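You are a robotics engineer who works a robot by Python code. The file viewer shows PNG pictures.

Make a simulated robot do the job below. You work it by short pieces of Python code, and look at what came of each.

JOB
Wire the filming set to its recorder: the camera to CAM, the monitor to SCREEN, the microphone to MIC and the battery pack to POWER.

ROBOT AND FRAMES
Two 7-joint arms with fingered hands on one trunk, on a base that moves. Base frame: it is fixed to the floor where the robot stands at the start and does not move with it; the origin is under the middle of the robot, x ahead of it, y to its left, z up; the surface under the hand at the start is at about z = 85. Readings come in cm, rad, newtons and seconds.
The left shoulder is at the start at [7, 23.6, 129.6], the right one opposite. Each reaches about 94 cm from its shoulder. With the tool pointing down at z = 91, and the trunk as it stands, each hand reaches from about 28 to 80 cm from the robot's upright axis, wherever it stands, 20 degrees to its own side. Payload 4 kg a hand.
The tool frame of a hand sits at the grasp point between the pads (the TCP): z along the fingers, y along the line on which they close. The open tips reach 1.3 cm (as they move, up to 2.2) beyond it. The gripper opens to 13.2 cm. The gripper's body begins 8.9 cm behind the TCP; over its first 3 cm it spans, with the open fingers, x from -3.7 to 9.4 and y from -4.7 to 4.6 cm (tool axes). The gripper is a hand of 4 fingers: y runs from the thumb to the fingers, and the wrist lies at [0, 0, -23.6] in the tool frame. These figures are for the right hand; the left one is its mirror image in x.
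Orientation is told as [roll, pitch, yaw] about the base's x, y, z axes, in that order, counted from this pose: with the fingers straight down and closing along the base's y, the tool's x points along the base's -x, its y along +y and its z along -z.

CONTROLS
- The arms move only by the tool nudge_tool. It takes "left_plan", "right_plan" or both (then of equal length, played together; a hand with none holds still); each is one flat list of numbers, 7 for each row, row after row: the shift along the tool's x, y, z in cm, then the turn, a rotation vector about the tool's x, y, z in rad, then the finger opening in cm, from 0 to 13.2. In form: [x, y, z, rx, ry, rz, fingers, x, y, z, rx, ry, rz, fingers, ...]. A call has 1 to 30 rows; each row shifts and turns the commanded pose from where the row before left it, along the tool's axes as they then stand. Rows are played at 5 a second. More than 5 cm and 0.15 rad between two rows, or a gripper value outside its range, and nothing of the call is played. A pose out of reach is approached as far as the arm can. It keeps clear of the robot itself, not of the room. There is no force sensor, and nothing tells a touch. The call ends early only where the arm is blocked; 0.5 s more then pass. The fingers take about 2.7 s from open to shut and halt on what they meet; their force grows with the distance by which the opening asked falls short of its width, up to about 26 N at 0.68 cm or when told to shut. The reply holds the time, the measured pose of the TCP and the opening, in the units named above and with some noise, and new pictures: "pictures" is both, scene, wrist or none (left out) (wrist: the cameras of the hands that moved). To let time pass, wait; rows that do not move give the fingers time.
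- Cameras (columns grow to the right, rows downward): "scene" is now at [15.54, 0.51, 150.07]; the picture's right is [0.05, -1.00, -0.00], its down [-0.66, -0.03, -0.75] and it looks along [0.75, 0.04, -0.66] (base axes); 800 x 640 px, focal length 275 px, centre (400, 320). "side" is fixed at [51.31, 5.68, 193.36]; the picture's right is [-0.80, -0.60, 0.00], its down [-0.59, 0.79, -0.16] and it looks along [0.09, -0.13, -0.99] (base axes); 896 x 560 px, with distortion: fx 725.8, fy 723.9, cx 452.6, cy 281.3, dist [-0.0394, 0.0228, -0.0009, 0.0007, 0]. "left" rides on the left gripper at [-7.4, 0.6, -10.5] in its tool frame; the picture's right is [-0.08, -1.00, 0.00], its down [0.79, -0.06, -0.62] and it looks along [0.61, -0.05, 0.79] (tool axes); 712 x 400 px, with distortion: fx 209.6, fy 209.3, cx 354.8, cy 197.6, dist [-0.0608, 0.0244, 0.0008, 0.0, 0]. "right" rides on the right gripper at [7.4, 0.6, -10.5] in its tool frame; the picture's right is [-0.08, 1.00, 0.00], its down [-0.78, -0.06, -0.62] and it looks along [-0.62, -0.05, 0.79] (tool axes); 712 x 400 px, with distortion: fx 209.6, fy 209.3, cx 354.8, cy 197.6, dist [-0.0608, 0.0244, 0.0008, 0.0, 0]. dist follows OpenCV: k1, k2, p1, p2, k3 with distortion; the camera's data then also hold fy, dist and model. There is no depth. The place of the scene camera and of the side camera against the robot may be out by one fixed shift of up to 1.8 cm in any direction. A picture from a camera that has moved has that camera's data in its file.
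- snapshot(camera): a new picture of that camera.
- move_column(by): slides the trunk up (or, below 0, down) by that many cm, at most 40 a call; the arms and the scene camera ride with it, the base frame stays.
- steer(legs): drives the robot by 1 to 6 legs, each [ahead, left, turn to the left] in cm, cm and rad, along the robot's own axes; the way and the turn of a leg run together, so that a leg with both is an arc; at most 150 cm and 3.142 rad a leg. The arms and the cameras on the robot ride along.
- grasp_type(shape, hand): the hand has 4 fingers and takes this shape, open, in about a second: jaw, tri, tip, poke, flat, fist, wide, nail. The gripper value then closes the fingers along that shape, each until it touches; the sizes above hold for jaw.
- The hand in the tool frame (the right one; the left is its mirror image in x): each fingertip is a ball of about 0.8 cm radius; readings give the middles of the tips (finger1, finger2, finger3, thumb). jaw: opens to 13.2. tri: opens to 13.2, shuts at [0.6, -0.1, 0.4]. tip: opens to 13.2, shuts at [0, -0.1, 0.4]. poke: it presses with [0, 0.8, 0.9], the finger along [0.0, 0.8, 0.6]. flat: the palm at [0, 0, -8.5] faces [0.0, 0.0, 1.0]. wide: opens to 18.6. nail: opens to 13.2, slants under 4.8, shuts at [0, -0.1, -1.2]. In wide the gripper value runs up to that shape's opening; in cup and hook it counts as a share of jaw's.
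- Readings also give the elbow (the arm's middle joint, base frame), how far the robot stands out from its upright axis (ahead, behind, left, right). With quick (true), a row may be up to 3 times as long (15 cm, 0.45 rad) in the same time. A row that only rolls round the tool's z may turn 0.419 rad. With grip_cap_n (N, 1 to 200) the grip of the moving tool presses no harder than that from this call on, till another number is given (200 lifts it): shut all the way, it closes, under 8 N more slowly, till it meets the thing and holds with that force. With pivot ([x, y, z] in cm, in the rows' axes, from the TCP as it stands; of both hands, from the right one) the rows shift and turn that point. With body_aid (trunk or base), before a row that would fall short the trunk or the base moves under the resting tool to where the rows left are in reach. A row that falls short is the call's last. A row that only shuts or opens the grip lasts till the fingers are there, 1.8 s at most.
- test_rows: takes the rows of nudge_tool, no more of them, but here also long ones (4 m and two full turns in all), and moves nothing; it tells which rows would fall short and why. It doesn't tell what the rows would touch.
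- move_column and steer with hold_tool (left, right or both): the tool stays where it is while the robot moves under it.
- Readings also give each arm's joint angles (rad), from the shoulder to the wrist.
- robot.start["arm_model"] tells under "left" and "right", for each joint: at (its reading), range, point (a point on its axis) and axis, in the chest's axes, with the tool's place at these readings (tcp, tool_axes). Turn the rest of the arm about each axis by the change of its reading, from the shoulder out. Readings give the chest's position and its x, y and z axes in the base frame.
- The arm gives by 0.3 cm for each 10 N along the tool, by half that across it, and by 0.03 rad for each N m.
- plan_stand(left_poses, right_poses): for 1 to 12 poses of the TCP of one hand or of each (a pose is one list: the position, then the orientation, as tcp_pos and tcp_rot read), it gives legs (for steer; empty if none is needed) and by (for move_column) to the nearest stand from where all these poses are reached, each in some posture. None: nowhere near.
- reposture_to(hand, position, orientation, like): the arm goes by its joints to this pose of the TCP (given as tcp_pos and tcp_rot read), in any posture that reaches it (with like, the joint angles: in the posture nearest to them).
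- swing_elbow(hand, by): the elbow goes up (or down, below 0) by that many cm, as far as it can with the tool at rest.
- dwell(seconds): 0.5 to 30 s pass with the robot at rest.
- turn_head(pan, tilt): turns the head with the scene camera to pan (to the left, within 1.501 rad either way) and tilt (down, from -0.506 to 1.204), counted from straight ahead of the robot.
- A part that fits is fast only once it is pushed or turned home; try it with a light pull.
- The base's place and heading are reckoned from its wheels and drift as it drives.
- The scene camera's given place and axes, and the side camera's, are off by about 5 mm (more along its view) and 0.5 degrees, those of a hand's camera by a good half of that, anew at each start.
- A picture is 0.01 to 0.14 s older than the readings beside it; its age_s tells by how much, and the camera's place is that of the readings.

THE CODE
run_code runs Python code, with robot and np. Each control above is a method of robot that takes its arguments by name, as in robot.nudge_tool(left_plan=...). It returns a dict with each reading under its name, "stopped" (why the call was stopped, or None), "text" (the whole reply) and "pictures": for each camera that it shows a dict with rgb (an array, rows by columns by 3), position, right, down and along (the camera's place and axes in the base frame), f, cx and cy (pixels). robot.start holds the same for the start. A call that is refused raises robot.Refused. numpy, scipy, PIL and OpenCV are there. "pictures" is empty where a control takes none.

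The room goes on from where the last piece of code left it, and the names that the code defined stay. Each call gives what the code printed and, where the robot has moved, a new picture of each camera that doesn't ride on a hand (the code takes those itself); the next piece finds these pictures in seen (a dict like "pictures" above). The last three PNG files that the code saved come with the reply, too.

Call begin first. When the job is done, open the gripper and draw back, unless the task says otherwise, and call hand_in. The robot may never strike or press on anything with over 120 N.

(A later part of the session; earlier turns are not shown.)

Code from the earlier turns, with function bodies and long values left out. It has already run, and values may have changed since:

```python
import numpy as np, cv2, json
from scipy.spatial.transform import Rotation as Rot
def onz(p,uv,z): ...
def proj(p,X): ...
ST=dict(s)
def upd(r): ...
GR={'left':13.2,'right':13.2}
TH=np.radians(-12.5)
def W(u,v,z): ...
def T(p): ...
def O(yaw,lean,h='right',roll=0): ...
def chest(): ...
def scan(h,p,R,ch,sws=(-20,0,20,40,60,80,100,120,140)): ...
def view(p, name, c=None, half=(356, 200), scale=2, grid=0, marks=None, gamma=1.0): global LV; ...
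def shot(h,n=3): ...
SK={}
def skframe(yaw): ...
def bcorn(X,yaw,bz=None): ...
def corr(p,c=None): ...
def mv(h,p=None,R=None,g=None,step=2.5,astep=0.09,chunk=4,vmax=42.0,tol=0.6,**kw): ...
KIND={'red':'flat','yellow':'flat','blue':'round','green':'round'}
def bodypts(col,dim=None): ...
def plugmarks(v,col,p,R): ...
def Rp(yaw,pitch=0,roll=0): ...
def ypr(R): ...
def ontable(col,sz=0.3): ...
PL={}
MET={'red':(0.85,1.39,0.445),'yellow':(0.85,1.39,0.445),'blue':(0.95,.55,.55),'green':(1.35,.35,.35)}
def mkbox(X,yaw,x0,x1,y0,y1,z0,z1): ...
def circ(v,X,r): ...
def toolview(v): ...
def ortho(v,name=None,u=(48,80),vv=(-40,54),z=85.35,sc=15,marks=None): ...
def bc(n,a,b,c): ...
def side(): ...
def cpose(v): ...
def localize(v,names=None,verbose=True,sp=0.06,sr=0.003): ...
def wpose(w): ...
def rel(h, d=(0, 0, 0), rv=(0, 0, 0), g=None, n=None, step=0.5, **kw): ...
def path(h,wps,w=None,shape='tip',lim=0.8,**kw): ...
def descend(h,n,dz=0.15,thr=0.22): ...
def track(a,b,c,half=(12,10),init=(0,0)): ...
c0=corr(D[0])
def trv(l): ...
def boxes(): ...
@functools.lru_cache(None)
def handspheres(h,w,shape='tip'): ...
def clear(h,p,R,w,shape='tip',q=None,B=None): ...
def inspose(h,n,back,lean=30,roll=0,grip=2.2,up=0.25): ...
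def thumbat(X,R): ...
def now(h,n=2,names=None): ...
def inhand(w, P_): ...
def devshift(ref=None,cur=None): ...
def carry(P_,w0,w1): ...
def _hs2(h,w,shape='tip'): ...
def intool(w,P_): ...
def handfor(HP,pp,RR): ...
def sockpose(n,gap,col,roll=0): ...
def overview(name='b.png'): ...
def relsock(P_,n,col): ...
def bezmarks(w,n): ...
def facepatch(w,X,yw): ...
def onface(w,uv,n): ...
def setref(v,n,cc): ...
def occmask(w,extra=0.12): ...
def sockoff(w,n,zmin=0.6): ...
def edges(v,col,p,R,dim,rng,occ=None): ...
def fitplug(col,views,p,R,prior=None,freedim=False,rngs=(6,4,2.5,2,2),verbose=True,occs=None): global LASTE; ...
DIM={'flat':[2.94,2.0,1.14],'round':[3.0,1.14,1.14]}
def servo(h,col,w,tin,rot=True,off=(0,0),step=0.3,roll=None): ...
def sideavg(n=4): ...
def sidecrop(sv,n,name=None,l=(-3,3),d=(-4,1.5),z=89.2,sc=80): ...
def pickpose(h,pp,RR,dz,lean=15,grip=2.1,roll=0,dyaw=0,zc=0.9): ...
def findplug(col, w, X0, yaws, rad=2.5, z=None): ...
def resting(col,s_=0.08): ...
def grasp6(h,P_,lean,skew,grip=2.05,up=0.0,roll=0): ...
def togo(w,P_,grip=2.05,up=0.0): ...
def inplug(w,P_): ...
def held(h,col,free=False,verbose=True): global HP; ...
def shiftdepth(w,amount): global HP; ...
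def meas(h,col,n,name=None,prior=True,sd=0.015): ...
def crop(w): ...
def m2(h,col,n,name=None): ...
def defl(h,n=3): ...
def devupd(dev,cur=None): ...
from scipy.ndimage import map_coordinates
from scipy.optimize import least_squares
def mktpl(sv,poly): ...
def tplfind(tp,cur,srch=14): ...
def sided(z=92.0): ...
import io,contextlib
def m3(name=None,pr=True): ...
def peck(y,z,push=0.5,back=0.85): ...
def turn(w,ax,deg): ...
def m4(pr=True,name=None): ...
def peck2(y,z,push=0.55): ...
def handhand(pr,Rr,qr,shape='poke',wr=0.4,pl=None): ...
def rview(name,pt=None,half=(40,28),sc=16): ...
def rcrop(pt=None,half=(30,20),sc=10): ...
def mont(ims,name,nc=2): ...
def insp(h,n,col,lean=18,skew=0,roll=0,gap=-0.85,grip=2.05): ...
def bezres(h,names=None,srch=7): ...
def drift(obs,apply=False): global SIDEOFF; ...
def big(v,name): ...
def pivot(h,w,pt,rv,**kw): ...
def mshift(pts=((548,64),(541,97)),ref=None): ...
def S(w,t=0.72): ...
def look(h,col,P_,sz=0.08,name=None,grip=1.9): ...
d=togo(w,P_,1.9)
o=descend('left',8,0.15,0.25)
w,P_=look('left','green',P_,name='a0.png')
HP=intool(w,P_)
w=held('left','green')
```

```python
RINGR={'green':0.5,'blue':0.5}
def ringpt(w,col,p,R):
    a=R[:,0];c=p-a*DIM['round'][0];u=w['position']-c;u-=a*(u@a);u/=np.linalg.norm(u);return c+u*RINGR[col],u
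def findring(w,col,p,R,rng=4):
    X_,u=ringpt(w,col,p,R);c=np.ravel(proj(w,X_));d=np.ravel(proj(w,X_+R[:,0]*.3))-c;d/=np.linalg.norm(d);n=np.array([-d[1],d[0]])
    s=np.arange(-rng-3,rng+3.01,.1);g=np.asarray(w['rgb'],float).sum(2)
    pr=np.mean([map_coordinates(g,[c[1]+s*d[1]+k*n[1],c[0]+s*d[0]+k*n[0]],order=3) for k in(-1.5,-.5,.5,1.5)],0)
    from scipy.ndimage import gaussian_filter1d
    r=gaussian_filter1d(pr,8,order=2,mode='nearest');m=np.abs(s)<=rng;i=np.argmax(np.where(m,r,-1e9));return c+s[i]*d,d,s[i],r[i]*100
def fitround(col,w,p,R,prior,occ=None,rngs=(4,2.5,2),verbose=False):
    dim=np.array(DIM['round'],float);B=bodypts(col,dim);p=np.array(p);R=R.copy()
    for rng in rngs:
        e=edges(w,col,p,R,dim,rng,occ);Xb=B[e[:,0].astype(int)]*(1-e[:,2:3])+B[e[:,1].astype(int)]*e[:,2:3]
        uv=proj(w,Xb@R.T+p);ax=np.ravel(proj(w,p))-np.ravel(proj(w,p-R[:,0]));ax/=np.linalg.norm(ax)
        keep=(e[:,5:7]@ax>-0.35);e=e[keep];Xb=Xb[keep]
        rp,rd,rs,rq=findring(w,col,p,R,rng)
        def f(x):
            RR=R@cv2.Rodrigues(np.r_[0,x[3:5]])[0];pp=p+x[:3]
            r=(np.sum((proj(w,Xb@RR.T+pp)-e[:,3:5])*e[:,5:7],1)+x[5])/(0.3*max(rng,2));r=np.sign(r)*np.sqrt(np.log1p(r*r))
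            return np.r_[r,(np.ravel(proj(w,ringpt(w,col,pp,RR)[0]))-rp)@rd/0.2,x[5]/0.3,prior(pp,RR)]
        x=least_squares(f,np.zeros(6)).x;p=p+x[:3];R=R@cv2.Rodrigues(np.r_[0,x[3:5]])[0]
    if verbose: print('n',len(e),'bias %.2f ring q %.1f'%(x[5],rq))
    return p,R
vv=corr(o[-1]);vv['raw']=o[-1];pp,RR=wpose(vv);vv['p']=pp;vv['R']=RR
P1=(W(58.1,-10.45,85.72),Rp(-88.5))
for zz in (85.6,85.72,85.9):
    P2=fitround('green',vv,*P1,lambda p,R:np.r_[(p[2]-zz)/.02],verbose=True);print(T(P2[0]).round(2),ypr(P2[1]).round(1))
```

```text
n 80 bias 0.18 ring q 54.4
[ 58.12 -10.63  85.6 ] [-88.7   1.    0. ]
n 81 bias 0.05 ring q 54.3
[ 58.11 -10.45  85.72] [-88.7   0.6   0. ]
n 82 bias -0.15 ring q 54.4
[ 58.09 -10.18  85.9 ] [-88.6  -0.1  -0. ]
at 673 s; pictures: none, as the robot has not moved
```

```python
def fitany(col,w,Pc,pr,rngs=(4,2.5,2,2)):
    if KIND[col]=='round': return fitround(col,w,*Pc,pr,occmask(w),rngs)
    return fitplug(col,[w],*Pc,pr,rngs=rngs,verbose=False,occs=[occmask(w)])
def grab(h,n=3):
    upd(robot.dwell(seconds=.5));v=shot(h,n);w=corr(v);w['raw']=v;p,R=wpose(w);w['p']=p;w['R']=R;w['tips']=np.array([p+R@np.array(x) for x in ST[h+'_fingertips']]);return w
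def heldz(h,col,dz,name=None,rng=(5,3,2,2)):
    global HP
    w=grab(h);Pc=(w['p']+w['R']@HP[0],w['R']@HP[1]);m=(w['tips'][1]+w['tips'][3])/2
    pr=lambda pp,RR:np.r_[((m-pp)@RR[:,2]-dz)/0.02,Rot.from_matrix(Pc[1].T@RR).as_rotvec()/0.1]
    P_=fitany(col,w,Pc,pr,rng);w['P']=P_;HP=intool(w,P_);print('plug',T(P_[0]).round(2),ypr(P_[1]).round(1),'w',ST[h+'_width'],end=' ');inplug(w,P_)
    w['mk']=plugmarks(w,col,*P_)
    if name: view(w,name,(356,190),(70,45),9,20,marks=w['mk'])
    return w
def meas(h,col,n,name=None,prior=True,sd=0.015,sa=0.02):
    w=grab(h);p,R=w['p'],w['R']
    Pc=(p+R@HP[0],R@HP[1]);ray0=(Pc[0]-w['position'])/np.linalg.norm(Pc[0]-w['position'])
    if KIND[col]=='round': sa=0.05
    pr=(lambda pp,RR:np.r_[(pp-Pc[0])@ray0/sd,Rot.from_matrix(Pc[1].T@RR).as_rotvec()/sa]) if prior else None
    P_=fitany(col,w,Pc,pr)
    off,q=sockoff(w,n);X,yw=SK[n];nn,l,z=skframe(yw);Xs=X+off[0]*l+off[1]*z
    Rs=Rp(np.degrees(yw-TH));d=Rs.T@(P_[0]+P_[1][:,0]*MET[col][0]-Xs);a=Rot.from_matrix(Rs.T@P_[1]).as_euler('ZYX',degrees=True)*[1,-1,1]
    ch=Rs.T@(P_[0]-Pc[0]);ca=Rot.from_matrix(Pc[1].T@P_[1]).as_euler('ZYX',degrees=True)*[1,-1,1]
    rr=Rs.T@(Xs-w['position']);w['s']=d[0]+d[2]*rr[0]/-rr[2]
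    print('tip',d.round(2),'s %.2f'%w['s'],'ypr',a.round(1),'| off',off.round(2),'q %.2f'%q,'| in hand',ch.round(2),ca.round(1),'| tcp in %.2f'%((p-X)@nn),'w',ST[h+'_width'])
    w['P']=P_;w['d']=d;w['a']=a;w['Rs']=Rs;c=proj(w,bcorn(Xs,yw))
    w['mk']=plugmarks(w,col,*P_)+[(np.r_[c,c[:1]],(0,255,0)),(proj(w,Xs),(255,0,0))]
    if name: view(w,name,(356,195),(70,45),9,20,marks=w['mk'])
    return w
rel('left',(0,0,2),step=.6)
w=heldz('left','green',0.55,'a0.png')
def handround(n,gap,col,roll=0):
    # hand pose for a round plug: pick the spin about its axis so that the hand's y has the given roll
    pp,RR=sockpose(n,gap,col);best=None
    for sp in np.arange(-45,45.1,.5):
        p,R=handfor(HP,pp,RR@Rot.from_euler('x',sp,degrees=True).as_matrix());y=RR.T@R[:,1];y=y*np.sign(y[1]);e=abs(np.degrees(np.arcsin(y[2]))-roll)
        if best is None or e<best[0]: best=(e,p,R)
    return best[1:]
pm,Rm=handround('MICD',1.2,'green');print(T(pm),ypr(Rm))
wps=[(W(54,-8,91),O(-75,21,'left')),(W(49.5,-12,90.5),O(-40,21,'left')),(pm+W(0,0,0.3),Rm)]
print(path('left',wps,0.7,'held',1.5))
```

```text
plug [ 58.17 -10.56  88.72] [-87.3   3.2  -0.3] w 0.68 thumb, finger in plug frame [-2.08  0.96  0.63] [-2.04 -1.22  0.47]
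[ 49.352 -18.754  89.863] [  -0.848   17.822 -179.901]
clear left [] jmargin 0.09
every row is in reach
True
at 675 s; pictures: scene, side, a0.png
```

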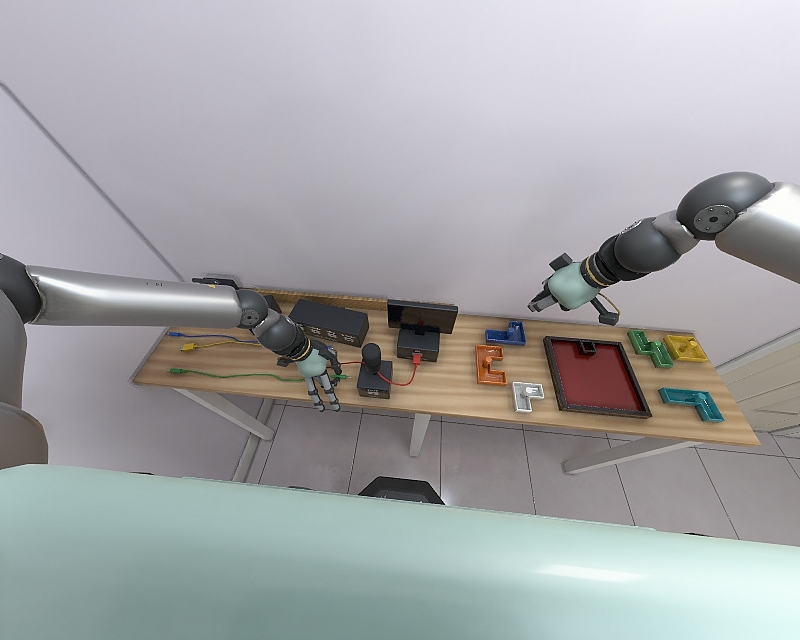

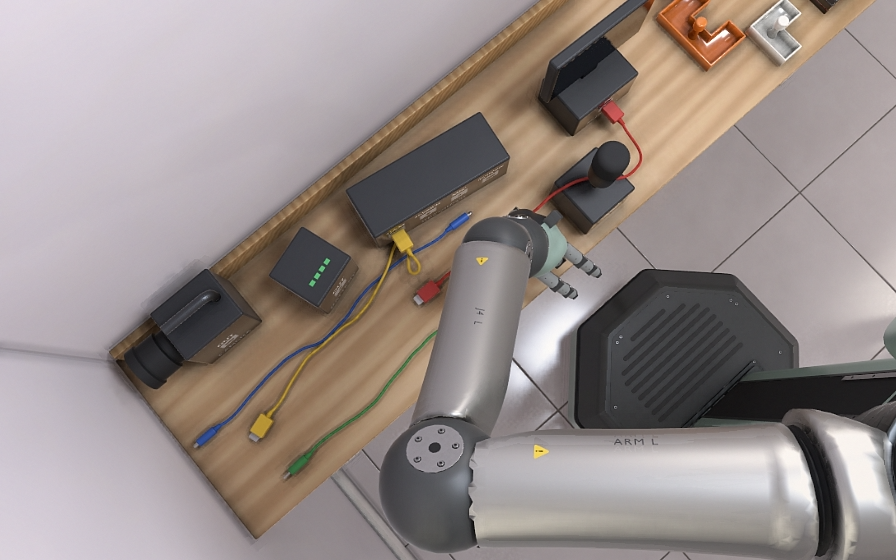

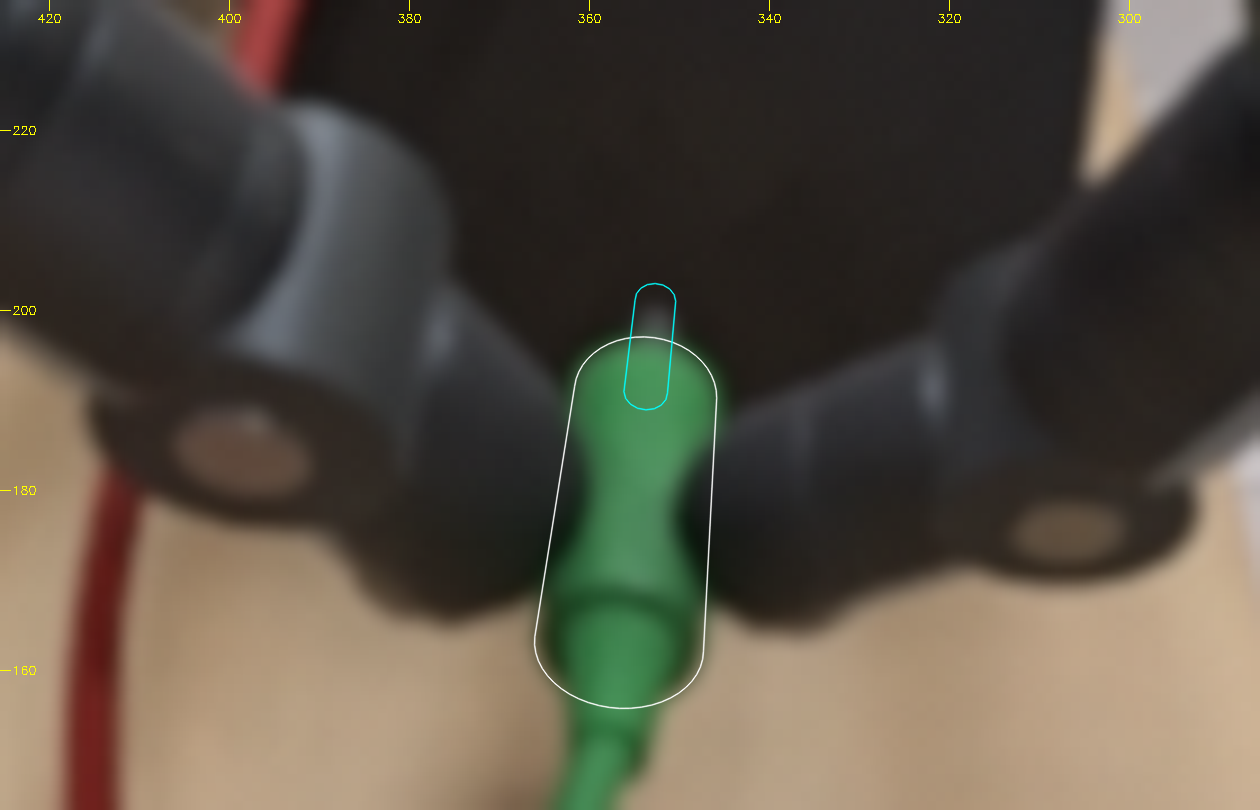

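```python
m=(w['tips'][1]+w['tips'][3])/2;print(m[2])
rel('left',(0,0,86.35-m[2]),step=.5)
rel('left',g=2.2,n=2,grip_cap_n=5);rel('left',(0,0,3),step=.7)
w=grab('left');PG=fitround('green',w,W(58.2,-10.5,85.7),Rp(-88),ontable('green',0.05),occmask(w));print(T(PG[0]),ypr(PG[1]));view(w,'a0.png',(356,170),(100,65),6,20,marks=plugmarks(w,'green',*PG))
wps=[(W(60,-4,96),O(-70,15,'left')),(W(63,3,96),O(-30,10,'left'))]
if path('left',wps,0.4):
    GR['left']=0.35
    for p,R in wps: mv('left',p,R)
big(shot('left',2),'a1.png');print(ST['left_fingertips'])
```

```text
89.15186568597784
[ 58.287 -10.536  85.584] [-87.474   0.043  -0.   ]
clear left [] jmargin 0.46
every row is in reach
[[-2.32, 10.07, -1.01], [-0.05, 1.01, 0.5], [2.39, 10.13, -1.16], [0.02, -1.14, 0.34]]
at 684 s; pictures: scene, side, a0.png, a1.png
```

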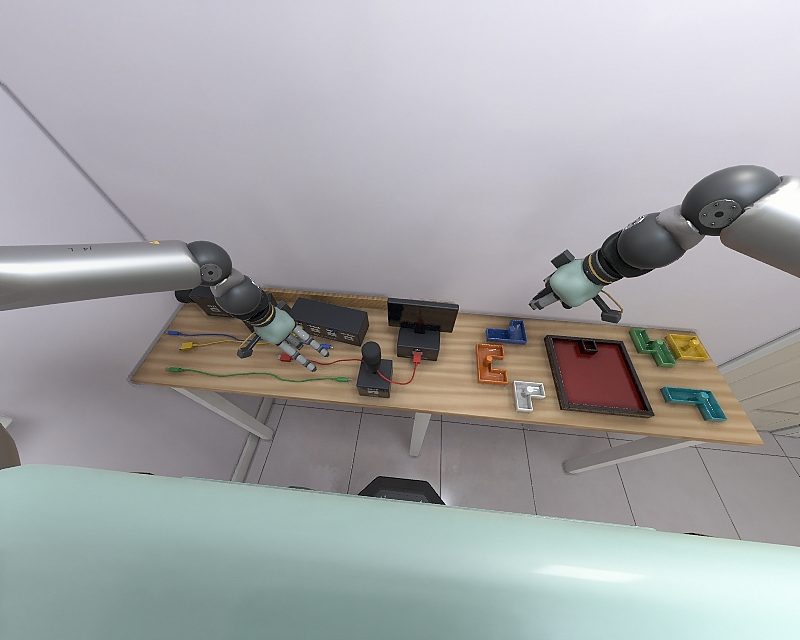

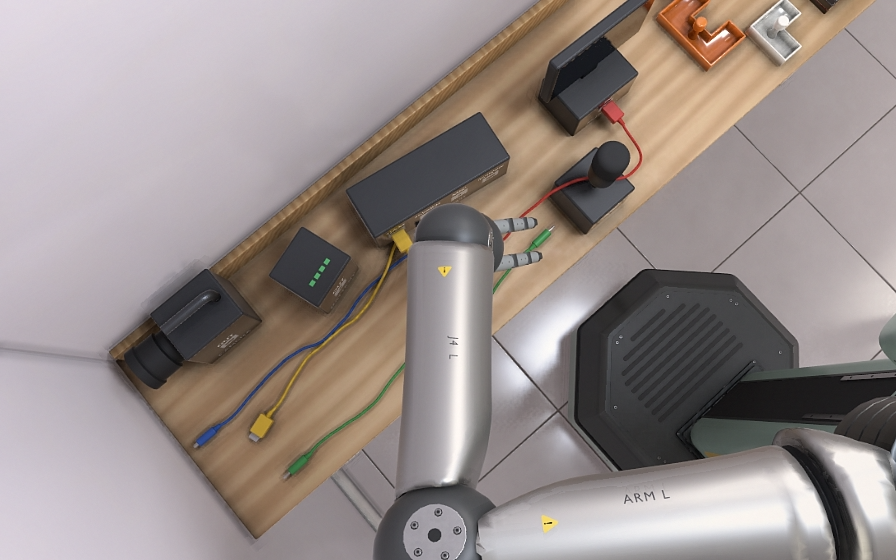

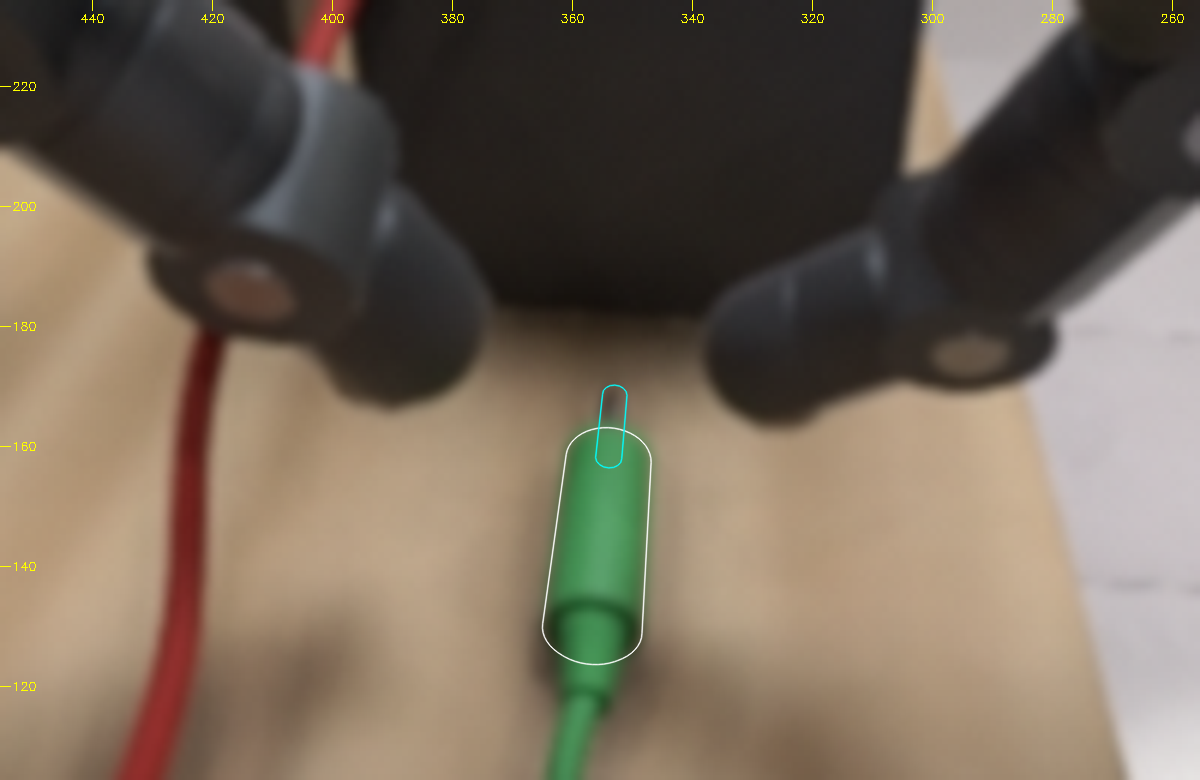

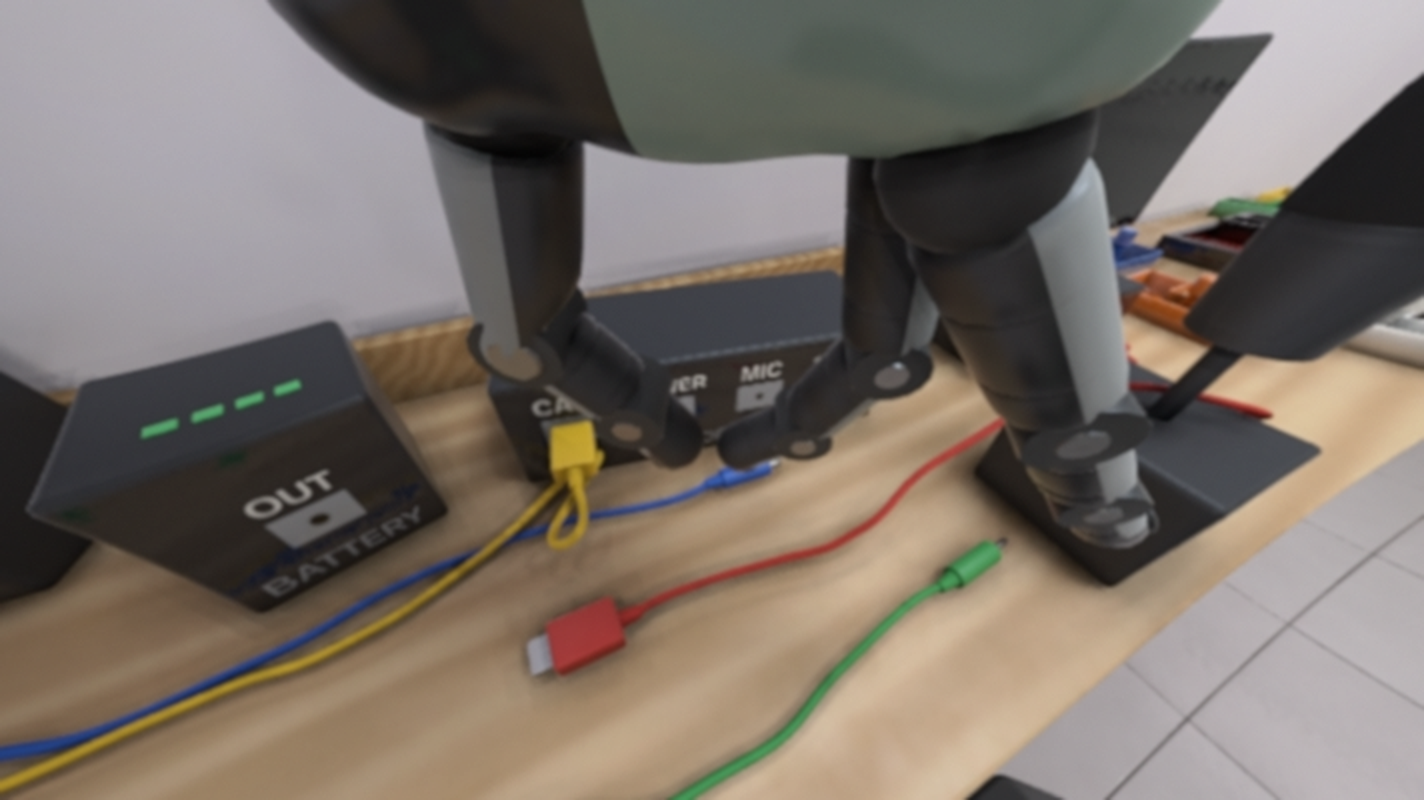

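```python
def tippose(h,X,R): return np.array(X)-R@np.array([0,-0.06,0.42]),R
for yaw,lean in [(-20,20),(-18,22),(-22,18),(-20,26)]:
    p,R=tippose('left',W(69.45,-1.6,86.25),O(yaw,lean,'left'))
    print(yaw,lean,sorted([(round(float(x),2),k) for k,x in clear('left',p,R,0.4).items() if x<1.2]))
w=now('left')
PB=fitround('blue',w,*PL['blue'],ontable('blue',0.05),occmask(w)) if False else PL['blue']
```

```text
-20 20 [(0.33, ('th', 'rec')), (0.33, ('thtip', 'rec')), (0.47, ('f2tip', 'table')), (0.47, ('thtip', 'table')), (0.74, ('f2tip', 'rec')), (0.81, ('f3', 'rec')), (1.12, ('f1', 'table'))]
-18 22 [(0.37, ('thtip', 'rec')), (0.47, ('f2tip', 'table')), (0.47, ('th', 'rec')), (0.47, ('thtip', 'table')), (0.52, ('f3', 'rec')), (0.7, ('f2tip', 'rec')), (1.02, ('f1', 'table'))]
-22 18 [(0.19, ('th', 'rec')), (0.19, ('thtip', 'rec')), (0.47, ('f2tip', 'table')), (0.47, ('thtip', 'table')), (0.78, ('f2tip', 'rec')), (1.09, ('f3', 'rec'))]
-20 26 [(0.34, ('thtip', 'rec')), (0.45, ('th', 'rec')), (0.47, ('f2tip', 'table')), (0.47, ('thtip', 'table')), (0.74, ('f2tip', 'rec')), (0.83, ('f1', 'table')), (1.05, ('f3', 'rec'))]
loc ['BAT'] [-0.02 -0.02 -0.02] [ 0.11  0.01 -0.  ] rms 0.17
tcp(map) [62.84  3.16 95.81] read [62.83  3.11 96.02] w 0.31
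at 684 s; pictures: scene, side
```

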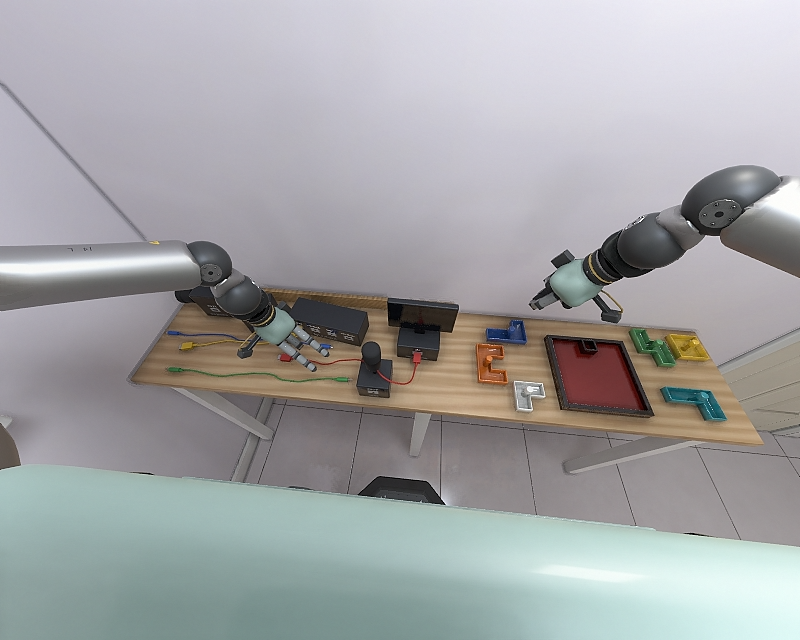

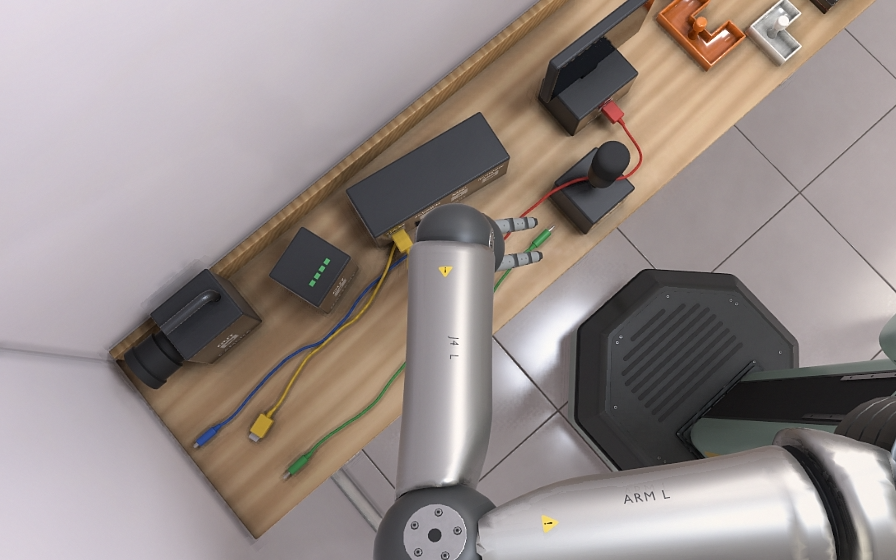

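```python
p,R=tippose('left',W(69.35,-1.6,86.2),O(-18,22,'left'))
wps=[(p+W(-1.5,0,5),R),(p+W(-0.5,0,2.2),R)]
if path('left',wps,0.4):
    for a,b in wps: mv('left',a,b)
w=now('left');big(w,'a0.png');print(T(w['tips']))
```

```text
clear left [] jmargin 0.54
every row is in reach
loc [] [0. 0. 0.] [0. 0. 0.] rms 0.00
tcp(map) [68.58 -1.42 88.76] read [68.59 -1.39 88.71] w 0.31
[[ 63.05  -10.211  88.838]
 [ 68.398  -2.426  88.277]
 [ 67.126 -11.598  90.754]
 [ 69.069  -0.383  88.447]]
at 687 s; pictures: scene, side, a0.png
```

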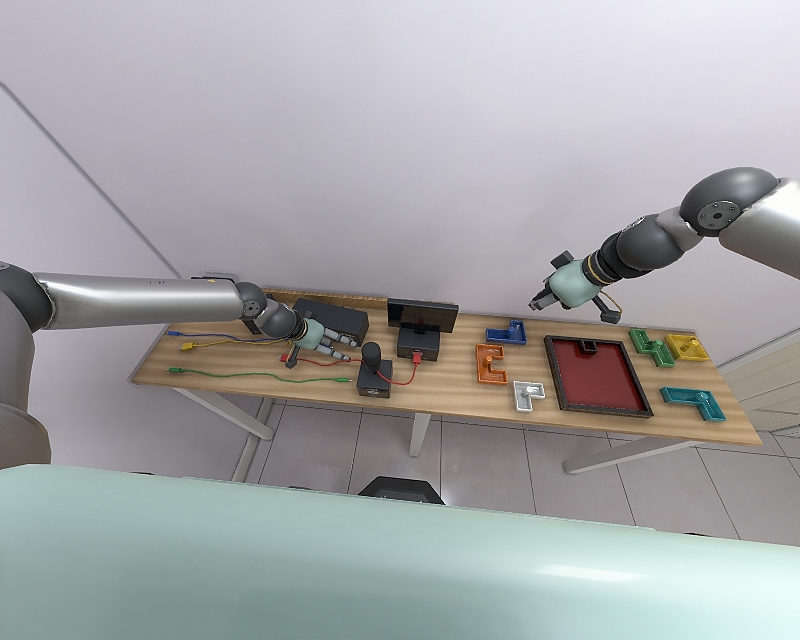

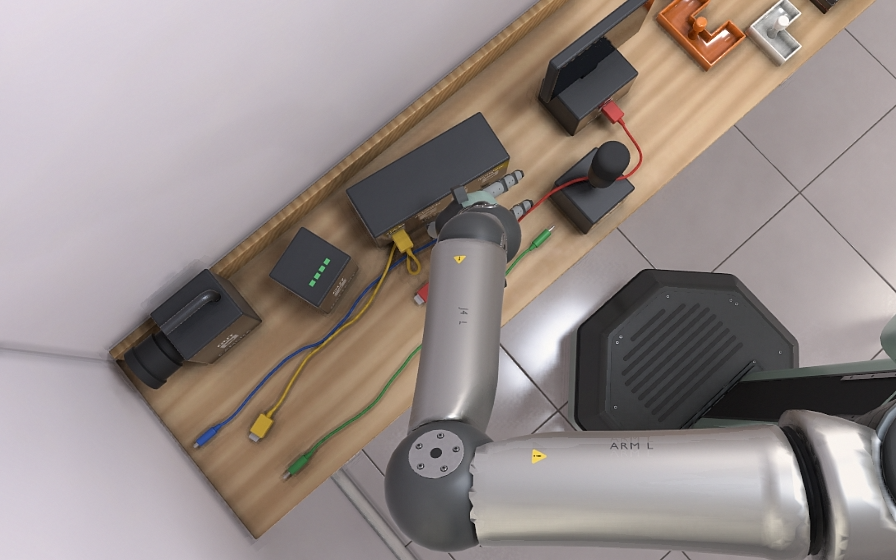

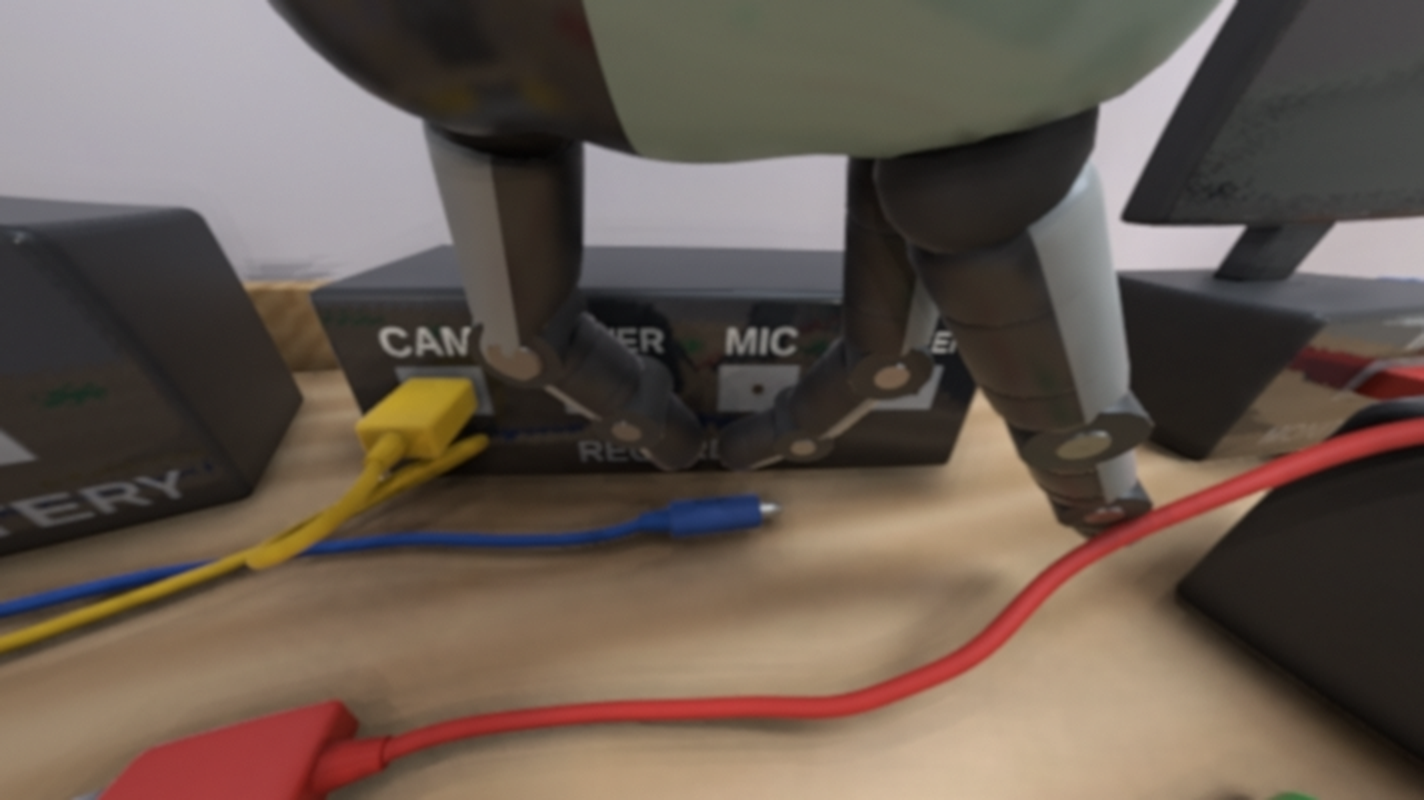

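```python
m=(w['tips'][1]+w['tips'][3])/2
d=W(69.35,-1.7,87.6)-m;rel('left',d,step=.4)
rel('left',(0,0,-1.3),step=.3);w=grab('left');m=(w['tips'][1]+w['tips'][3])/2;print(T(m),ST['left_fingertips'])
c0=crop(w)
rel('left',W(-1.8,0,0),np.array([0,0,np.radians(5)]),step=.3);w=grab('left');c1=crop(w)
rel('left',W(-2.1,0,0),np.array([0,0,np.radians(6)]),step=.3);w=grab('left');c2=crop(w);print(T(w['tips']))
rel('left',W(0.4,0,0));rel('left',(0,0,3),step=.7);w=grab('left');c3=crop(w)
mont([c0,c1,c2,c3],'a0.png');big(w,'a1.png')
```

```text
[69.368 -1.585 86.352] [[-2.32, 10.07, -1.01], [-0.03, 0.95, 0.51], [2.39, 10.13, -1.16], [0.02, -1.14, 0.34]]
Traceback (most recent call last):
  File "code133", line 4, in <module>
    c0=crop(w)
  File "code73", line 19, in crop
    def crop(w): return view(w,None,(356,198),(26,40),6.5,20,marks=w['mk'])
                                                                   ~^^^^^^
KeyError: 'mk'
at 690 s; pictures: scene, side
```

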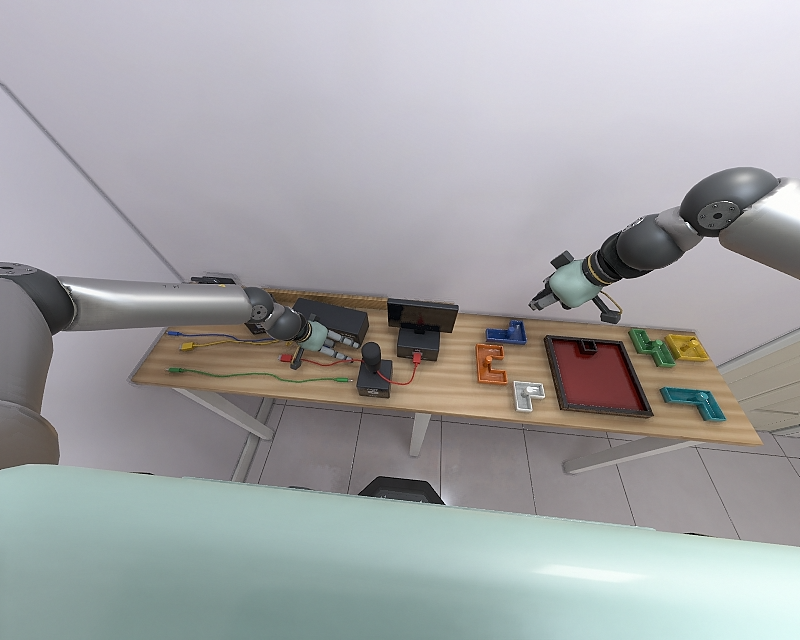

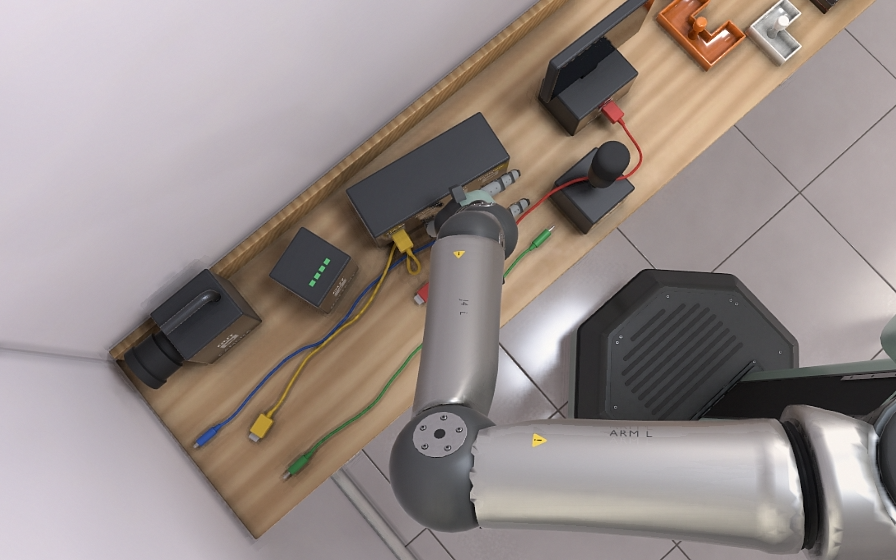

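```python
def cr(w,half=(100,60),sc=3.3,c=(356,170)):
    a=w['rgb'][c[1]-half[1]:c[1]+half[1],c[0]-half[0]:c[0]+half[0]][::-1,::-1]
    return cv2.resize(np.ascontiguousarray(a),None,fx=sc,fy=sc,interpolation=cv2.INTER_CUBIC)
rel('left',(0,0,-0.17));w=grab('left');c0=cr(w);print(T(w['tips']))
rel('left',W(-1.8,0,0),np.array([0,0,np.radians(5)]),step=.3);w=grab('left');c1=cr(w)
rel('left',W(-2.1,0,0),np.array([0,0,np.radians(6)]),step=.3);w=grab('left');c2=cr(w);print(T(w['tips']))
rel('left',W(0.4,0,0));rel('left',(0,0,3),step=.7);w=grab('left');c3=cr(w)
mont([c0,c1,c2,c3],'a0.png');big(w,'a1.png')
```

```text
[[ 63.814 -10.617  86.615]
 [ 69.14   -2.739  86.07 ]
 [ 67.899 -11.975  88.533]
 [ 69.755  -0.741  86.246]]
[[ 61.494 -11.563  86.648]
 [ 65.279  -2.843  86.043]
 [ 65.767 -12.137  88.552]
 [ 65.502  -0.763  86.245]]
at 697 s; pictures: scene, side, a0.png, a1.png
```

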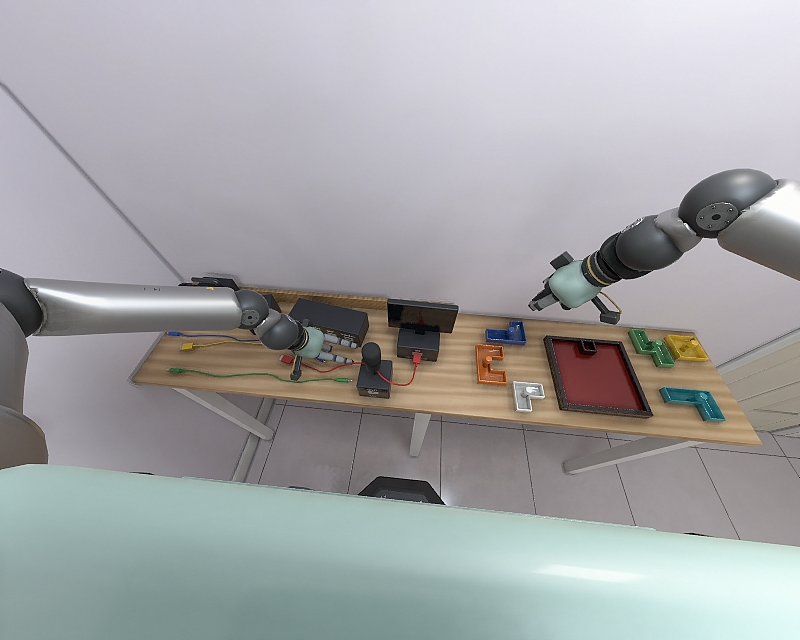

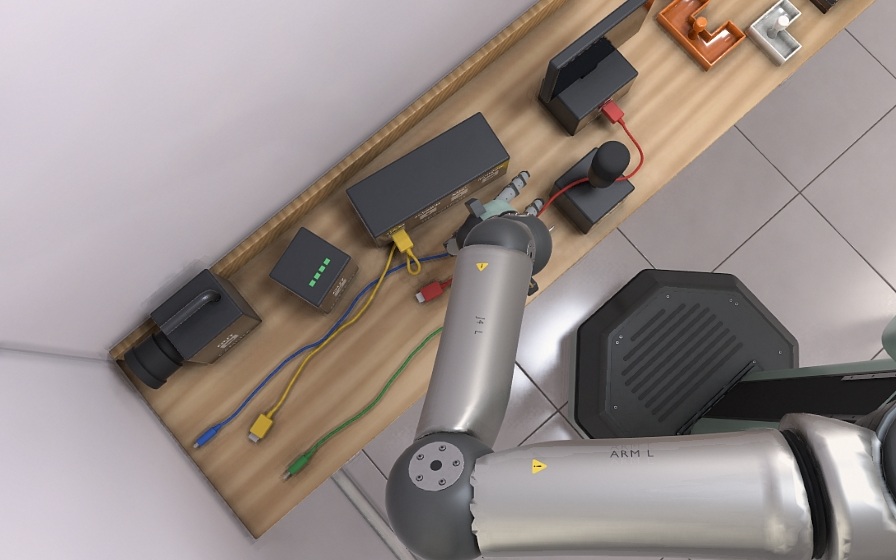

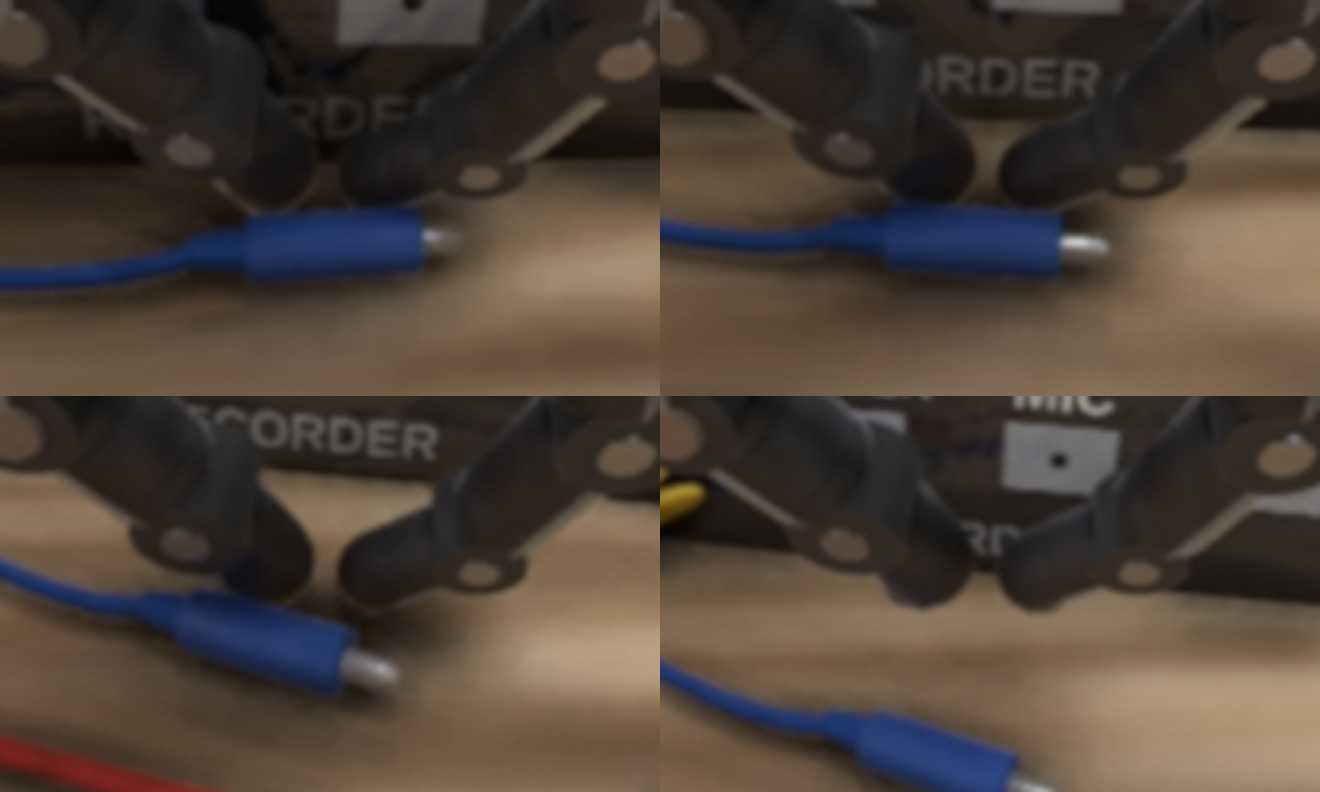

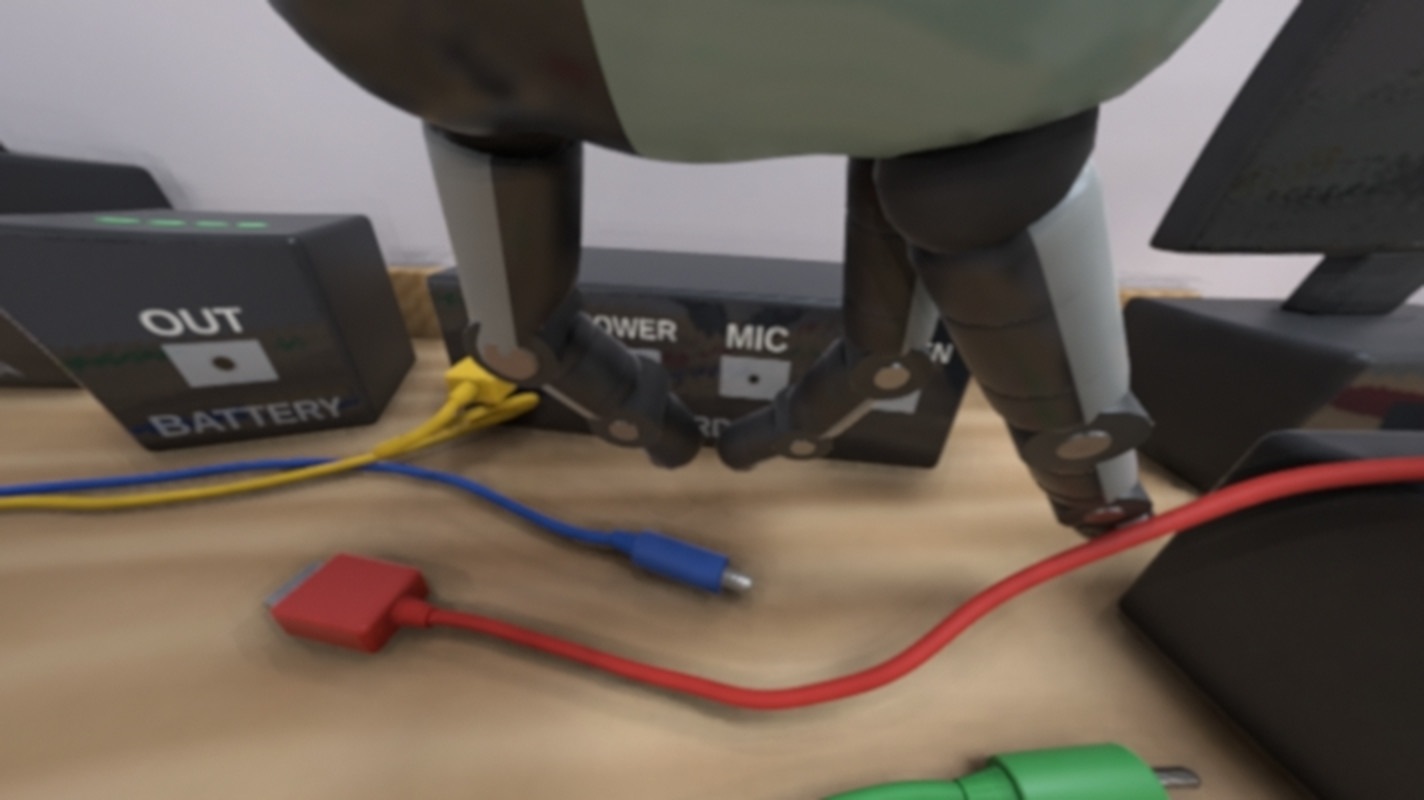

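```python
GAM=1.0
c=np.ravel(onz(w,(712-678/2,400-563/2),85.6));print(T(c))
PB=fitplug('blue',[w],c+Rp(-112)[:,0]*1.5,Rp(-112),ontable('blue',0.05));print(T(PB[0]),ypr(PB[1]))
view(w,'a0.png',(712-678//2,400-563//2),(60,35),8,20,marks=plugmarks(w,'blue',*PB))
p,R=grasp6('left',PB,20,0,grip=2.1,up=0.5);print(sorted([(round(float(x),2),k) for k,x in clear('left',p,R,2.2).items() if x<1.5]))
print(scan('left',p,R,chest()))
B=boxes();B['camplug']=mkbox(*SK['CAM'],-3.0,0,-1,1,88.4,89.6)
for n,col in(('POWER','blue'),('MIC','green')):
  for roll in (-15,-20,-25,-30):
    pp,RR=sockpose(n,-MET[col][0],col,roll);p,R=grasp6('left',(pp,RR),18,0,2.1,0.55)
    print(n,roll,sorted([(round(float(x),2),k) for k,x in clear('left',p,R,0.7,'held',B=B).items() if x<1.5]),sorted([(round(float(x),2),k) for k,x in clear('left',p,R,0.7,'tip',B=B).items() if x<1.0 and k[0] in('f1','f3')]))
  print(scan('left',p,R,chest()))
```

```text
[64.144 -0.506 85.6  ]
blue n [117] rms px 0.30 bias -0.04 sd [0.034 0.015 0.042] [0.2 0.2 0.4] 
[63.715 -1.923 85.511] [-113.479    0.026    0.001]
[(0.21, ('f2tip', 'table')), (0.21, ('thtip', 'table')), (0.47, ('th', 'rec')), (0.86, ('f1', 'table')), (1.49, ('f2', 'table'))]
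    ----          ----          ----          ----          ----      0.13( 17,124) 0.37( 18,129) 0.45( 17,134) 0.03( 14,138)
POWER -15 [(-0.93, ('f3', 'rec')), (0.25, ('th', 'camplug')), (0.29, ('thtip', 'camplug')), (1.33, ('thtip', 'rec')), (1.34, ('f2tip', 'rec'))] []
POWER -20 [(-0.55, ('f3', 'rec')), (-0.12, ('th', 'camplug')), (0.16, ('thtip', 'camplug')), (1.33, ('thtip', 'rec')), (1.34, ('f2tip', 'rec'))] []
POWER -25 [(-0.5, ('th', 'camplug')), (0.04, ('f3', 'rec')), (0.1, ('thtip', 'camplug')), (1.33, ('thtip', 'rec')), (1.34, ('f2tip', 'rec'))] []
POWER -30 [(-0.86, ('th', 'camplug')), (0.08, ('thtip', 'camplug')), (0.6, ('f3', 'rec')), (1.33, ('thtip', 'rec')), (1.34, ('f2tip', 'rec'))] []
    ----          ----          ----      0.02( 14,115) 0.22( 18,119) 0.46( 22,124) 0.74( 23,129) 0.52( 23,134) 0.01( 21,138)
MIC -15 [(-1.03, ('f3', 'rec')), (1.26, ('f2tip', 'rec')), (1.26, ('thtip', 'rec'))] []
MIC -20 [(-0.58, ('f3', 'rec')), (1.26, ('f2tip', 'rec')), (1.26, ('thtip', 'rec'))] []
MIC -25 [(0.01, ('f3', 'rec')), (1.26, ('f2tip', 'rec')), (1.26, ('thtip', 'rec'))] []
MIC -30 [(0.57, ('f3', 'rec')), (1.26, ('f2tip', 'rec')), (1.26, ('thtip', 'rec'))] []
    ----          ----          ----      0.07( 13,114) 0.28( 18,118) 0.53( 21,123) 0.81( 23,129) 0.47( 22,134)     ----
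at 697 s; pictures: a0.png
```

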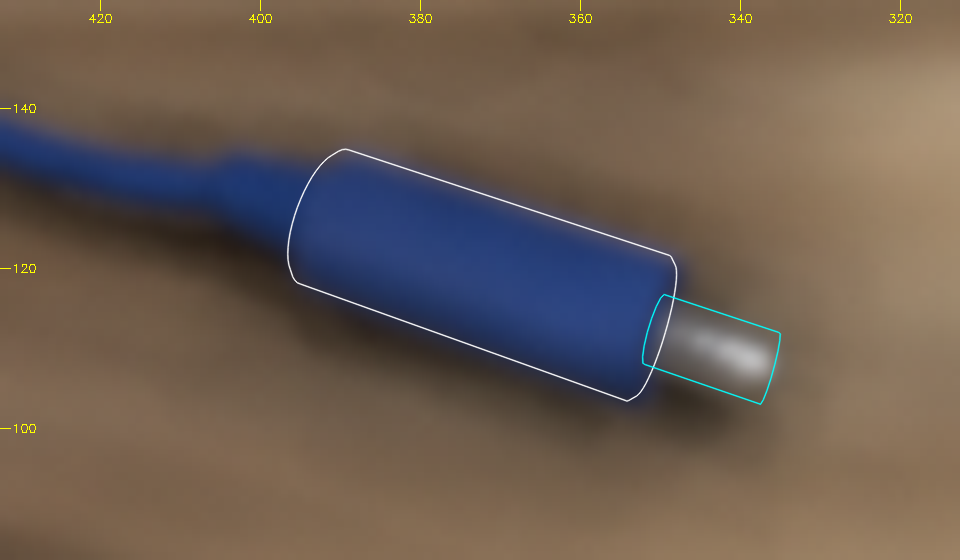

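```python
p,R=grasp6('left',PB,20,-9,grip=2.1,up=0.5);print(sorted([(round(float(x),2),k) for k,x in clear('left',p,R,2.0).items() if x<1.5]))
wps=[(W(64,0,95),O(-30,20,'left')),(W(63.5,1,95),O(-100,20,'left')),(p+W(-0.5,0,4),R),(p+[0,0,1.5],R)]
if path('left',wps,2.0):
    GR['left']=2.0
    for a,b in wps: mv('left',a,b)
def look(h,col,P_,sz=0.05,name=None,grip=2.1):
    w=grab(h,2)
    P_=fitany(col,w,P_,ontable(col,sz),(6,4,2.5,2));print('plug',T(P_[0]).round(2),ypr(P_[1]).round(1),'tips z',w['tips'][:,2].round(2),'w',ST[h+'_width'],end=' ');togo(w,P_,grip);inplug(w,P_)
    if name: view(w,name,(356,185),(100,65),6,20,marks=plugmarks(w,col,*P_))
    return w,P_
w,P_=look('left','blue',PB,name='a0.png');big(w,'a1.png')
```

```text
[(0.21, ('f2tip', 'table')), (0.21, ('thtip', 'table')), (0.51, ('th', 'rec')), (0.8, ('cam', 'rec')), (0.86, ('f1', 'table')), (1.46, ('f2', 'table')), (1.49, ('th', 'table'))]
clear left [(('th', 'rec'), (0.51, 4.0))] jmargin 0.30
every row is in reach
plug [63.77 -2.31 85.6 ] [-114.2    0.1    0. ] tips z [88.26 87.51 89.91 87.63] w 2.01 to go [ 0.04 -0.3  -1.97]
thumb, finger in plug frame [-2.06  1.69  2.03] [-2.64 -2.    1.91]
at 707 s; pictures: scene, side, a0.png, a1.png
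```

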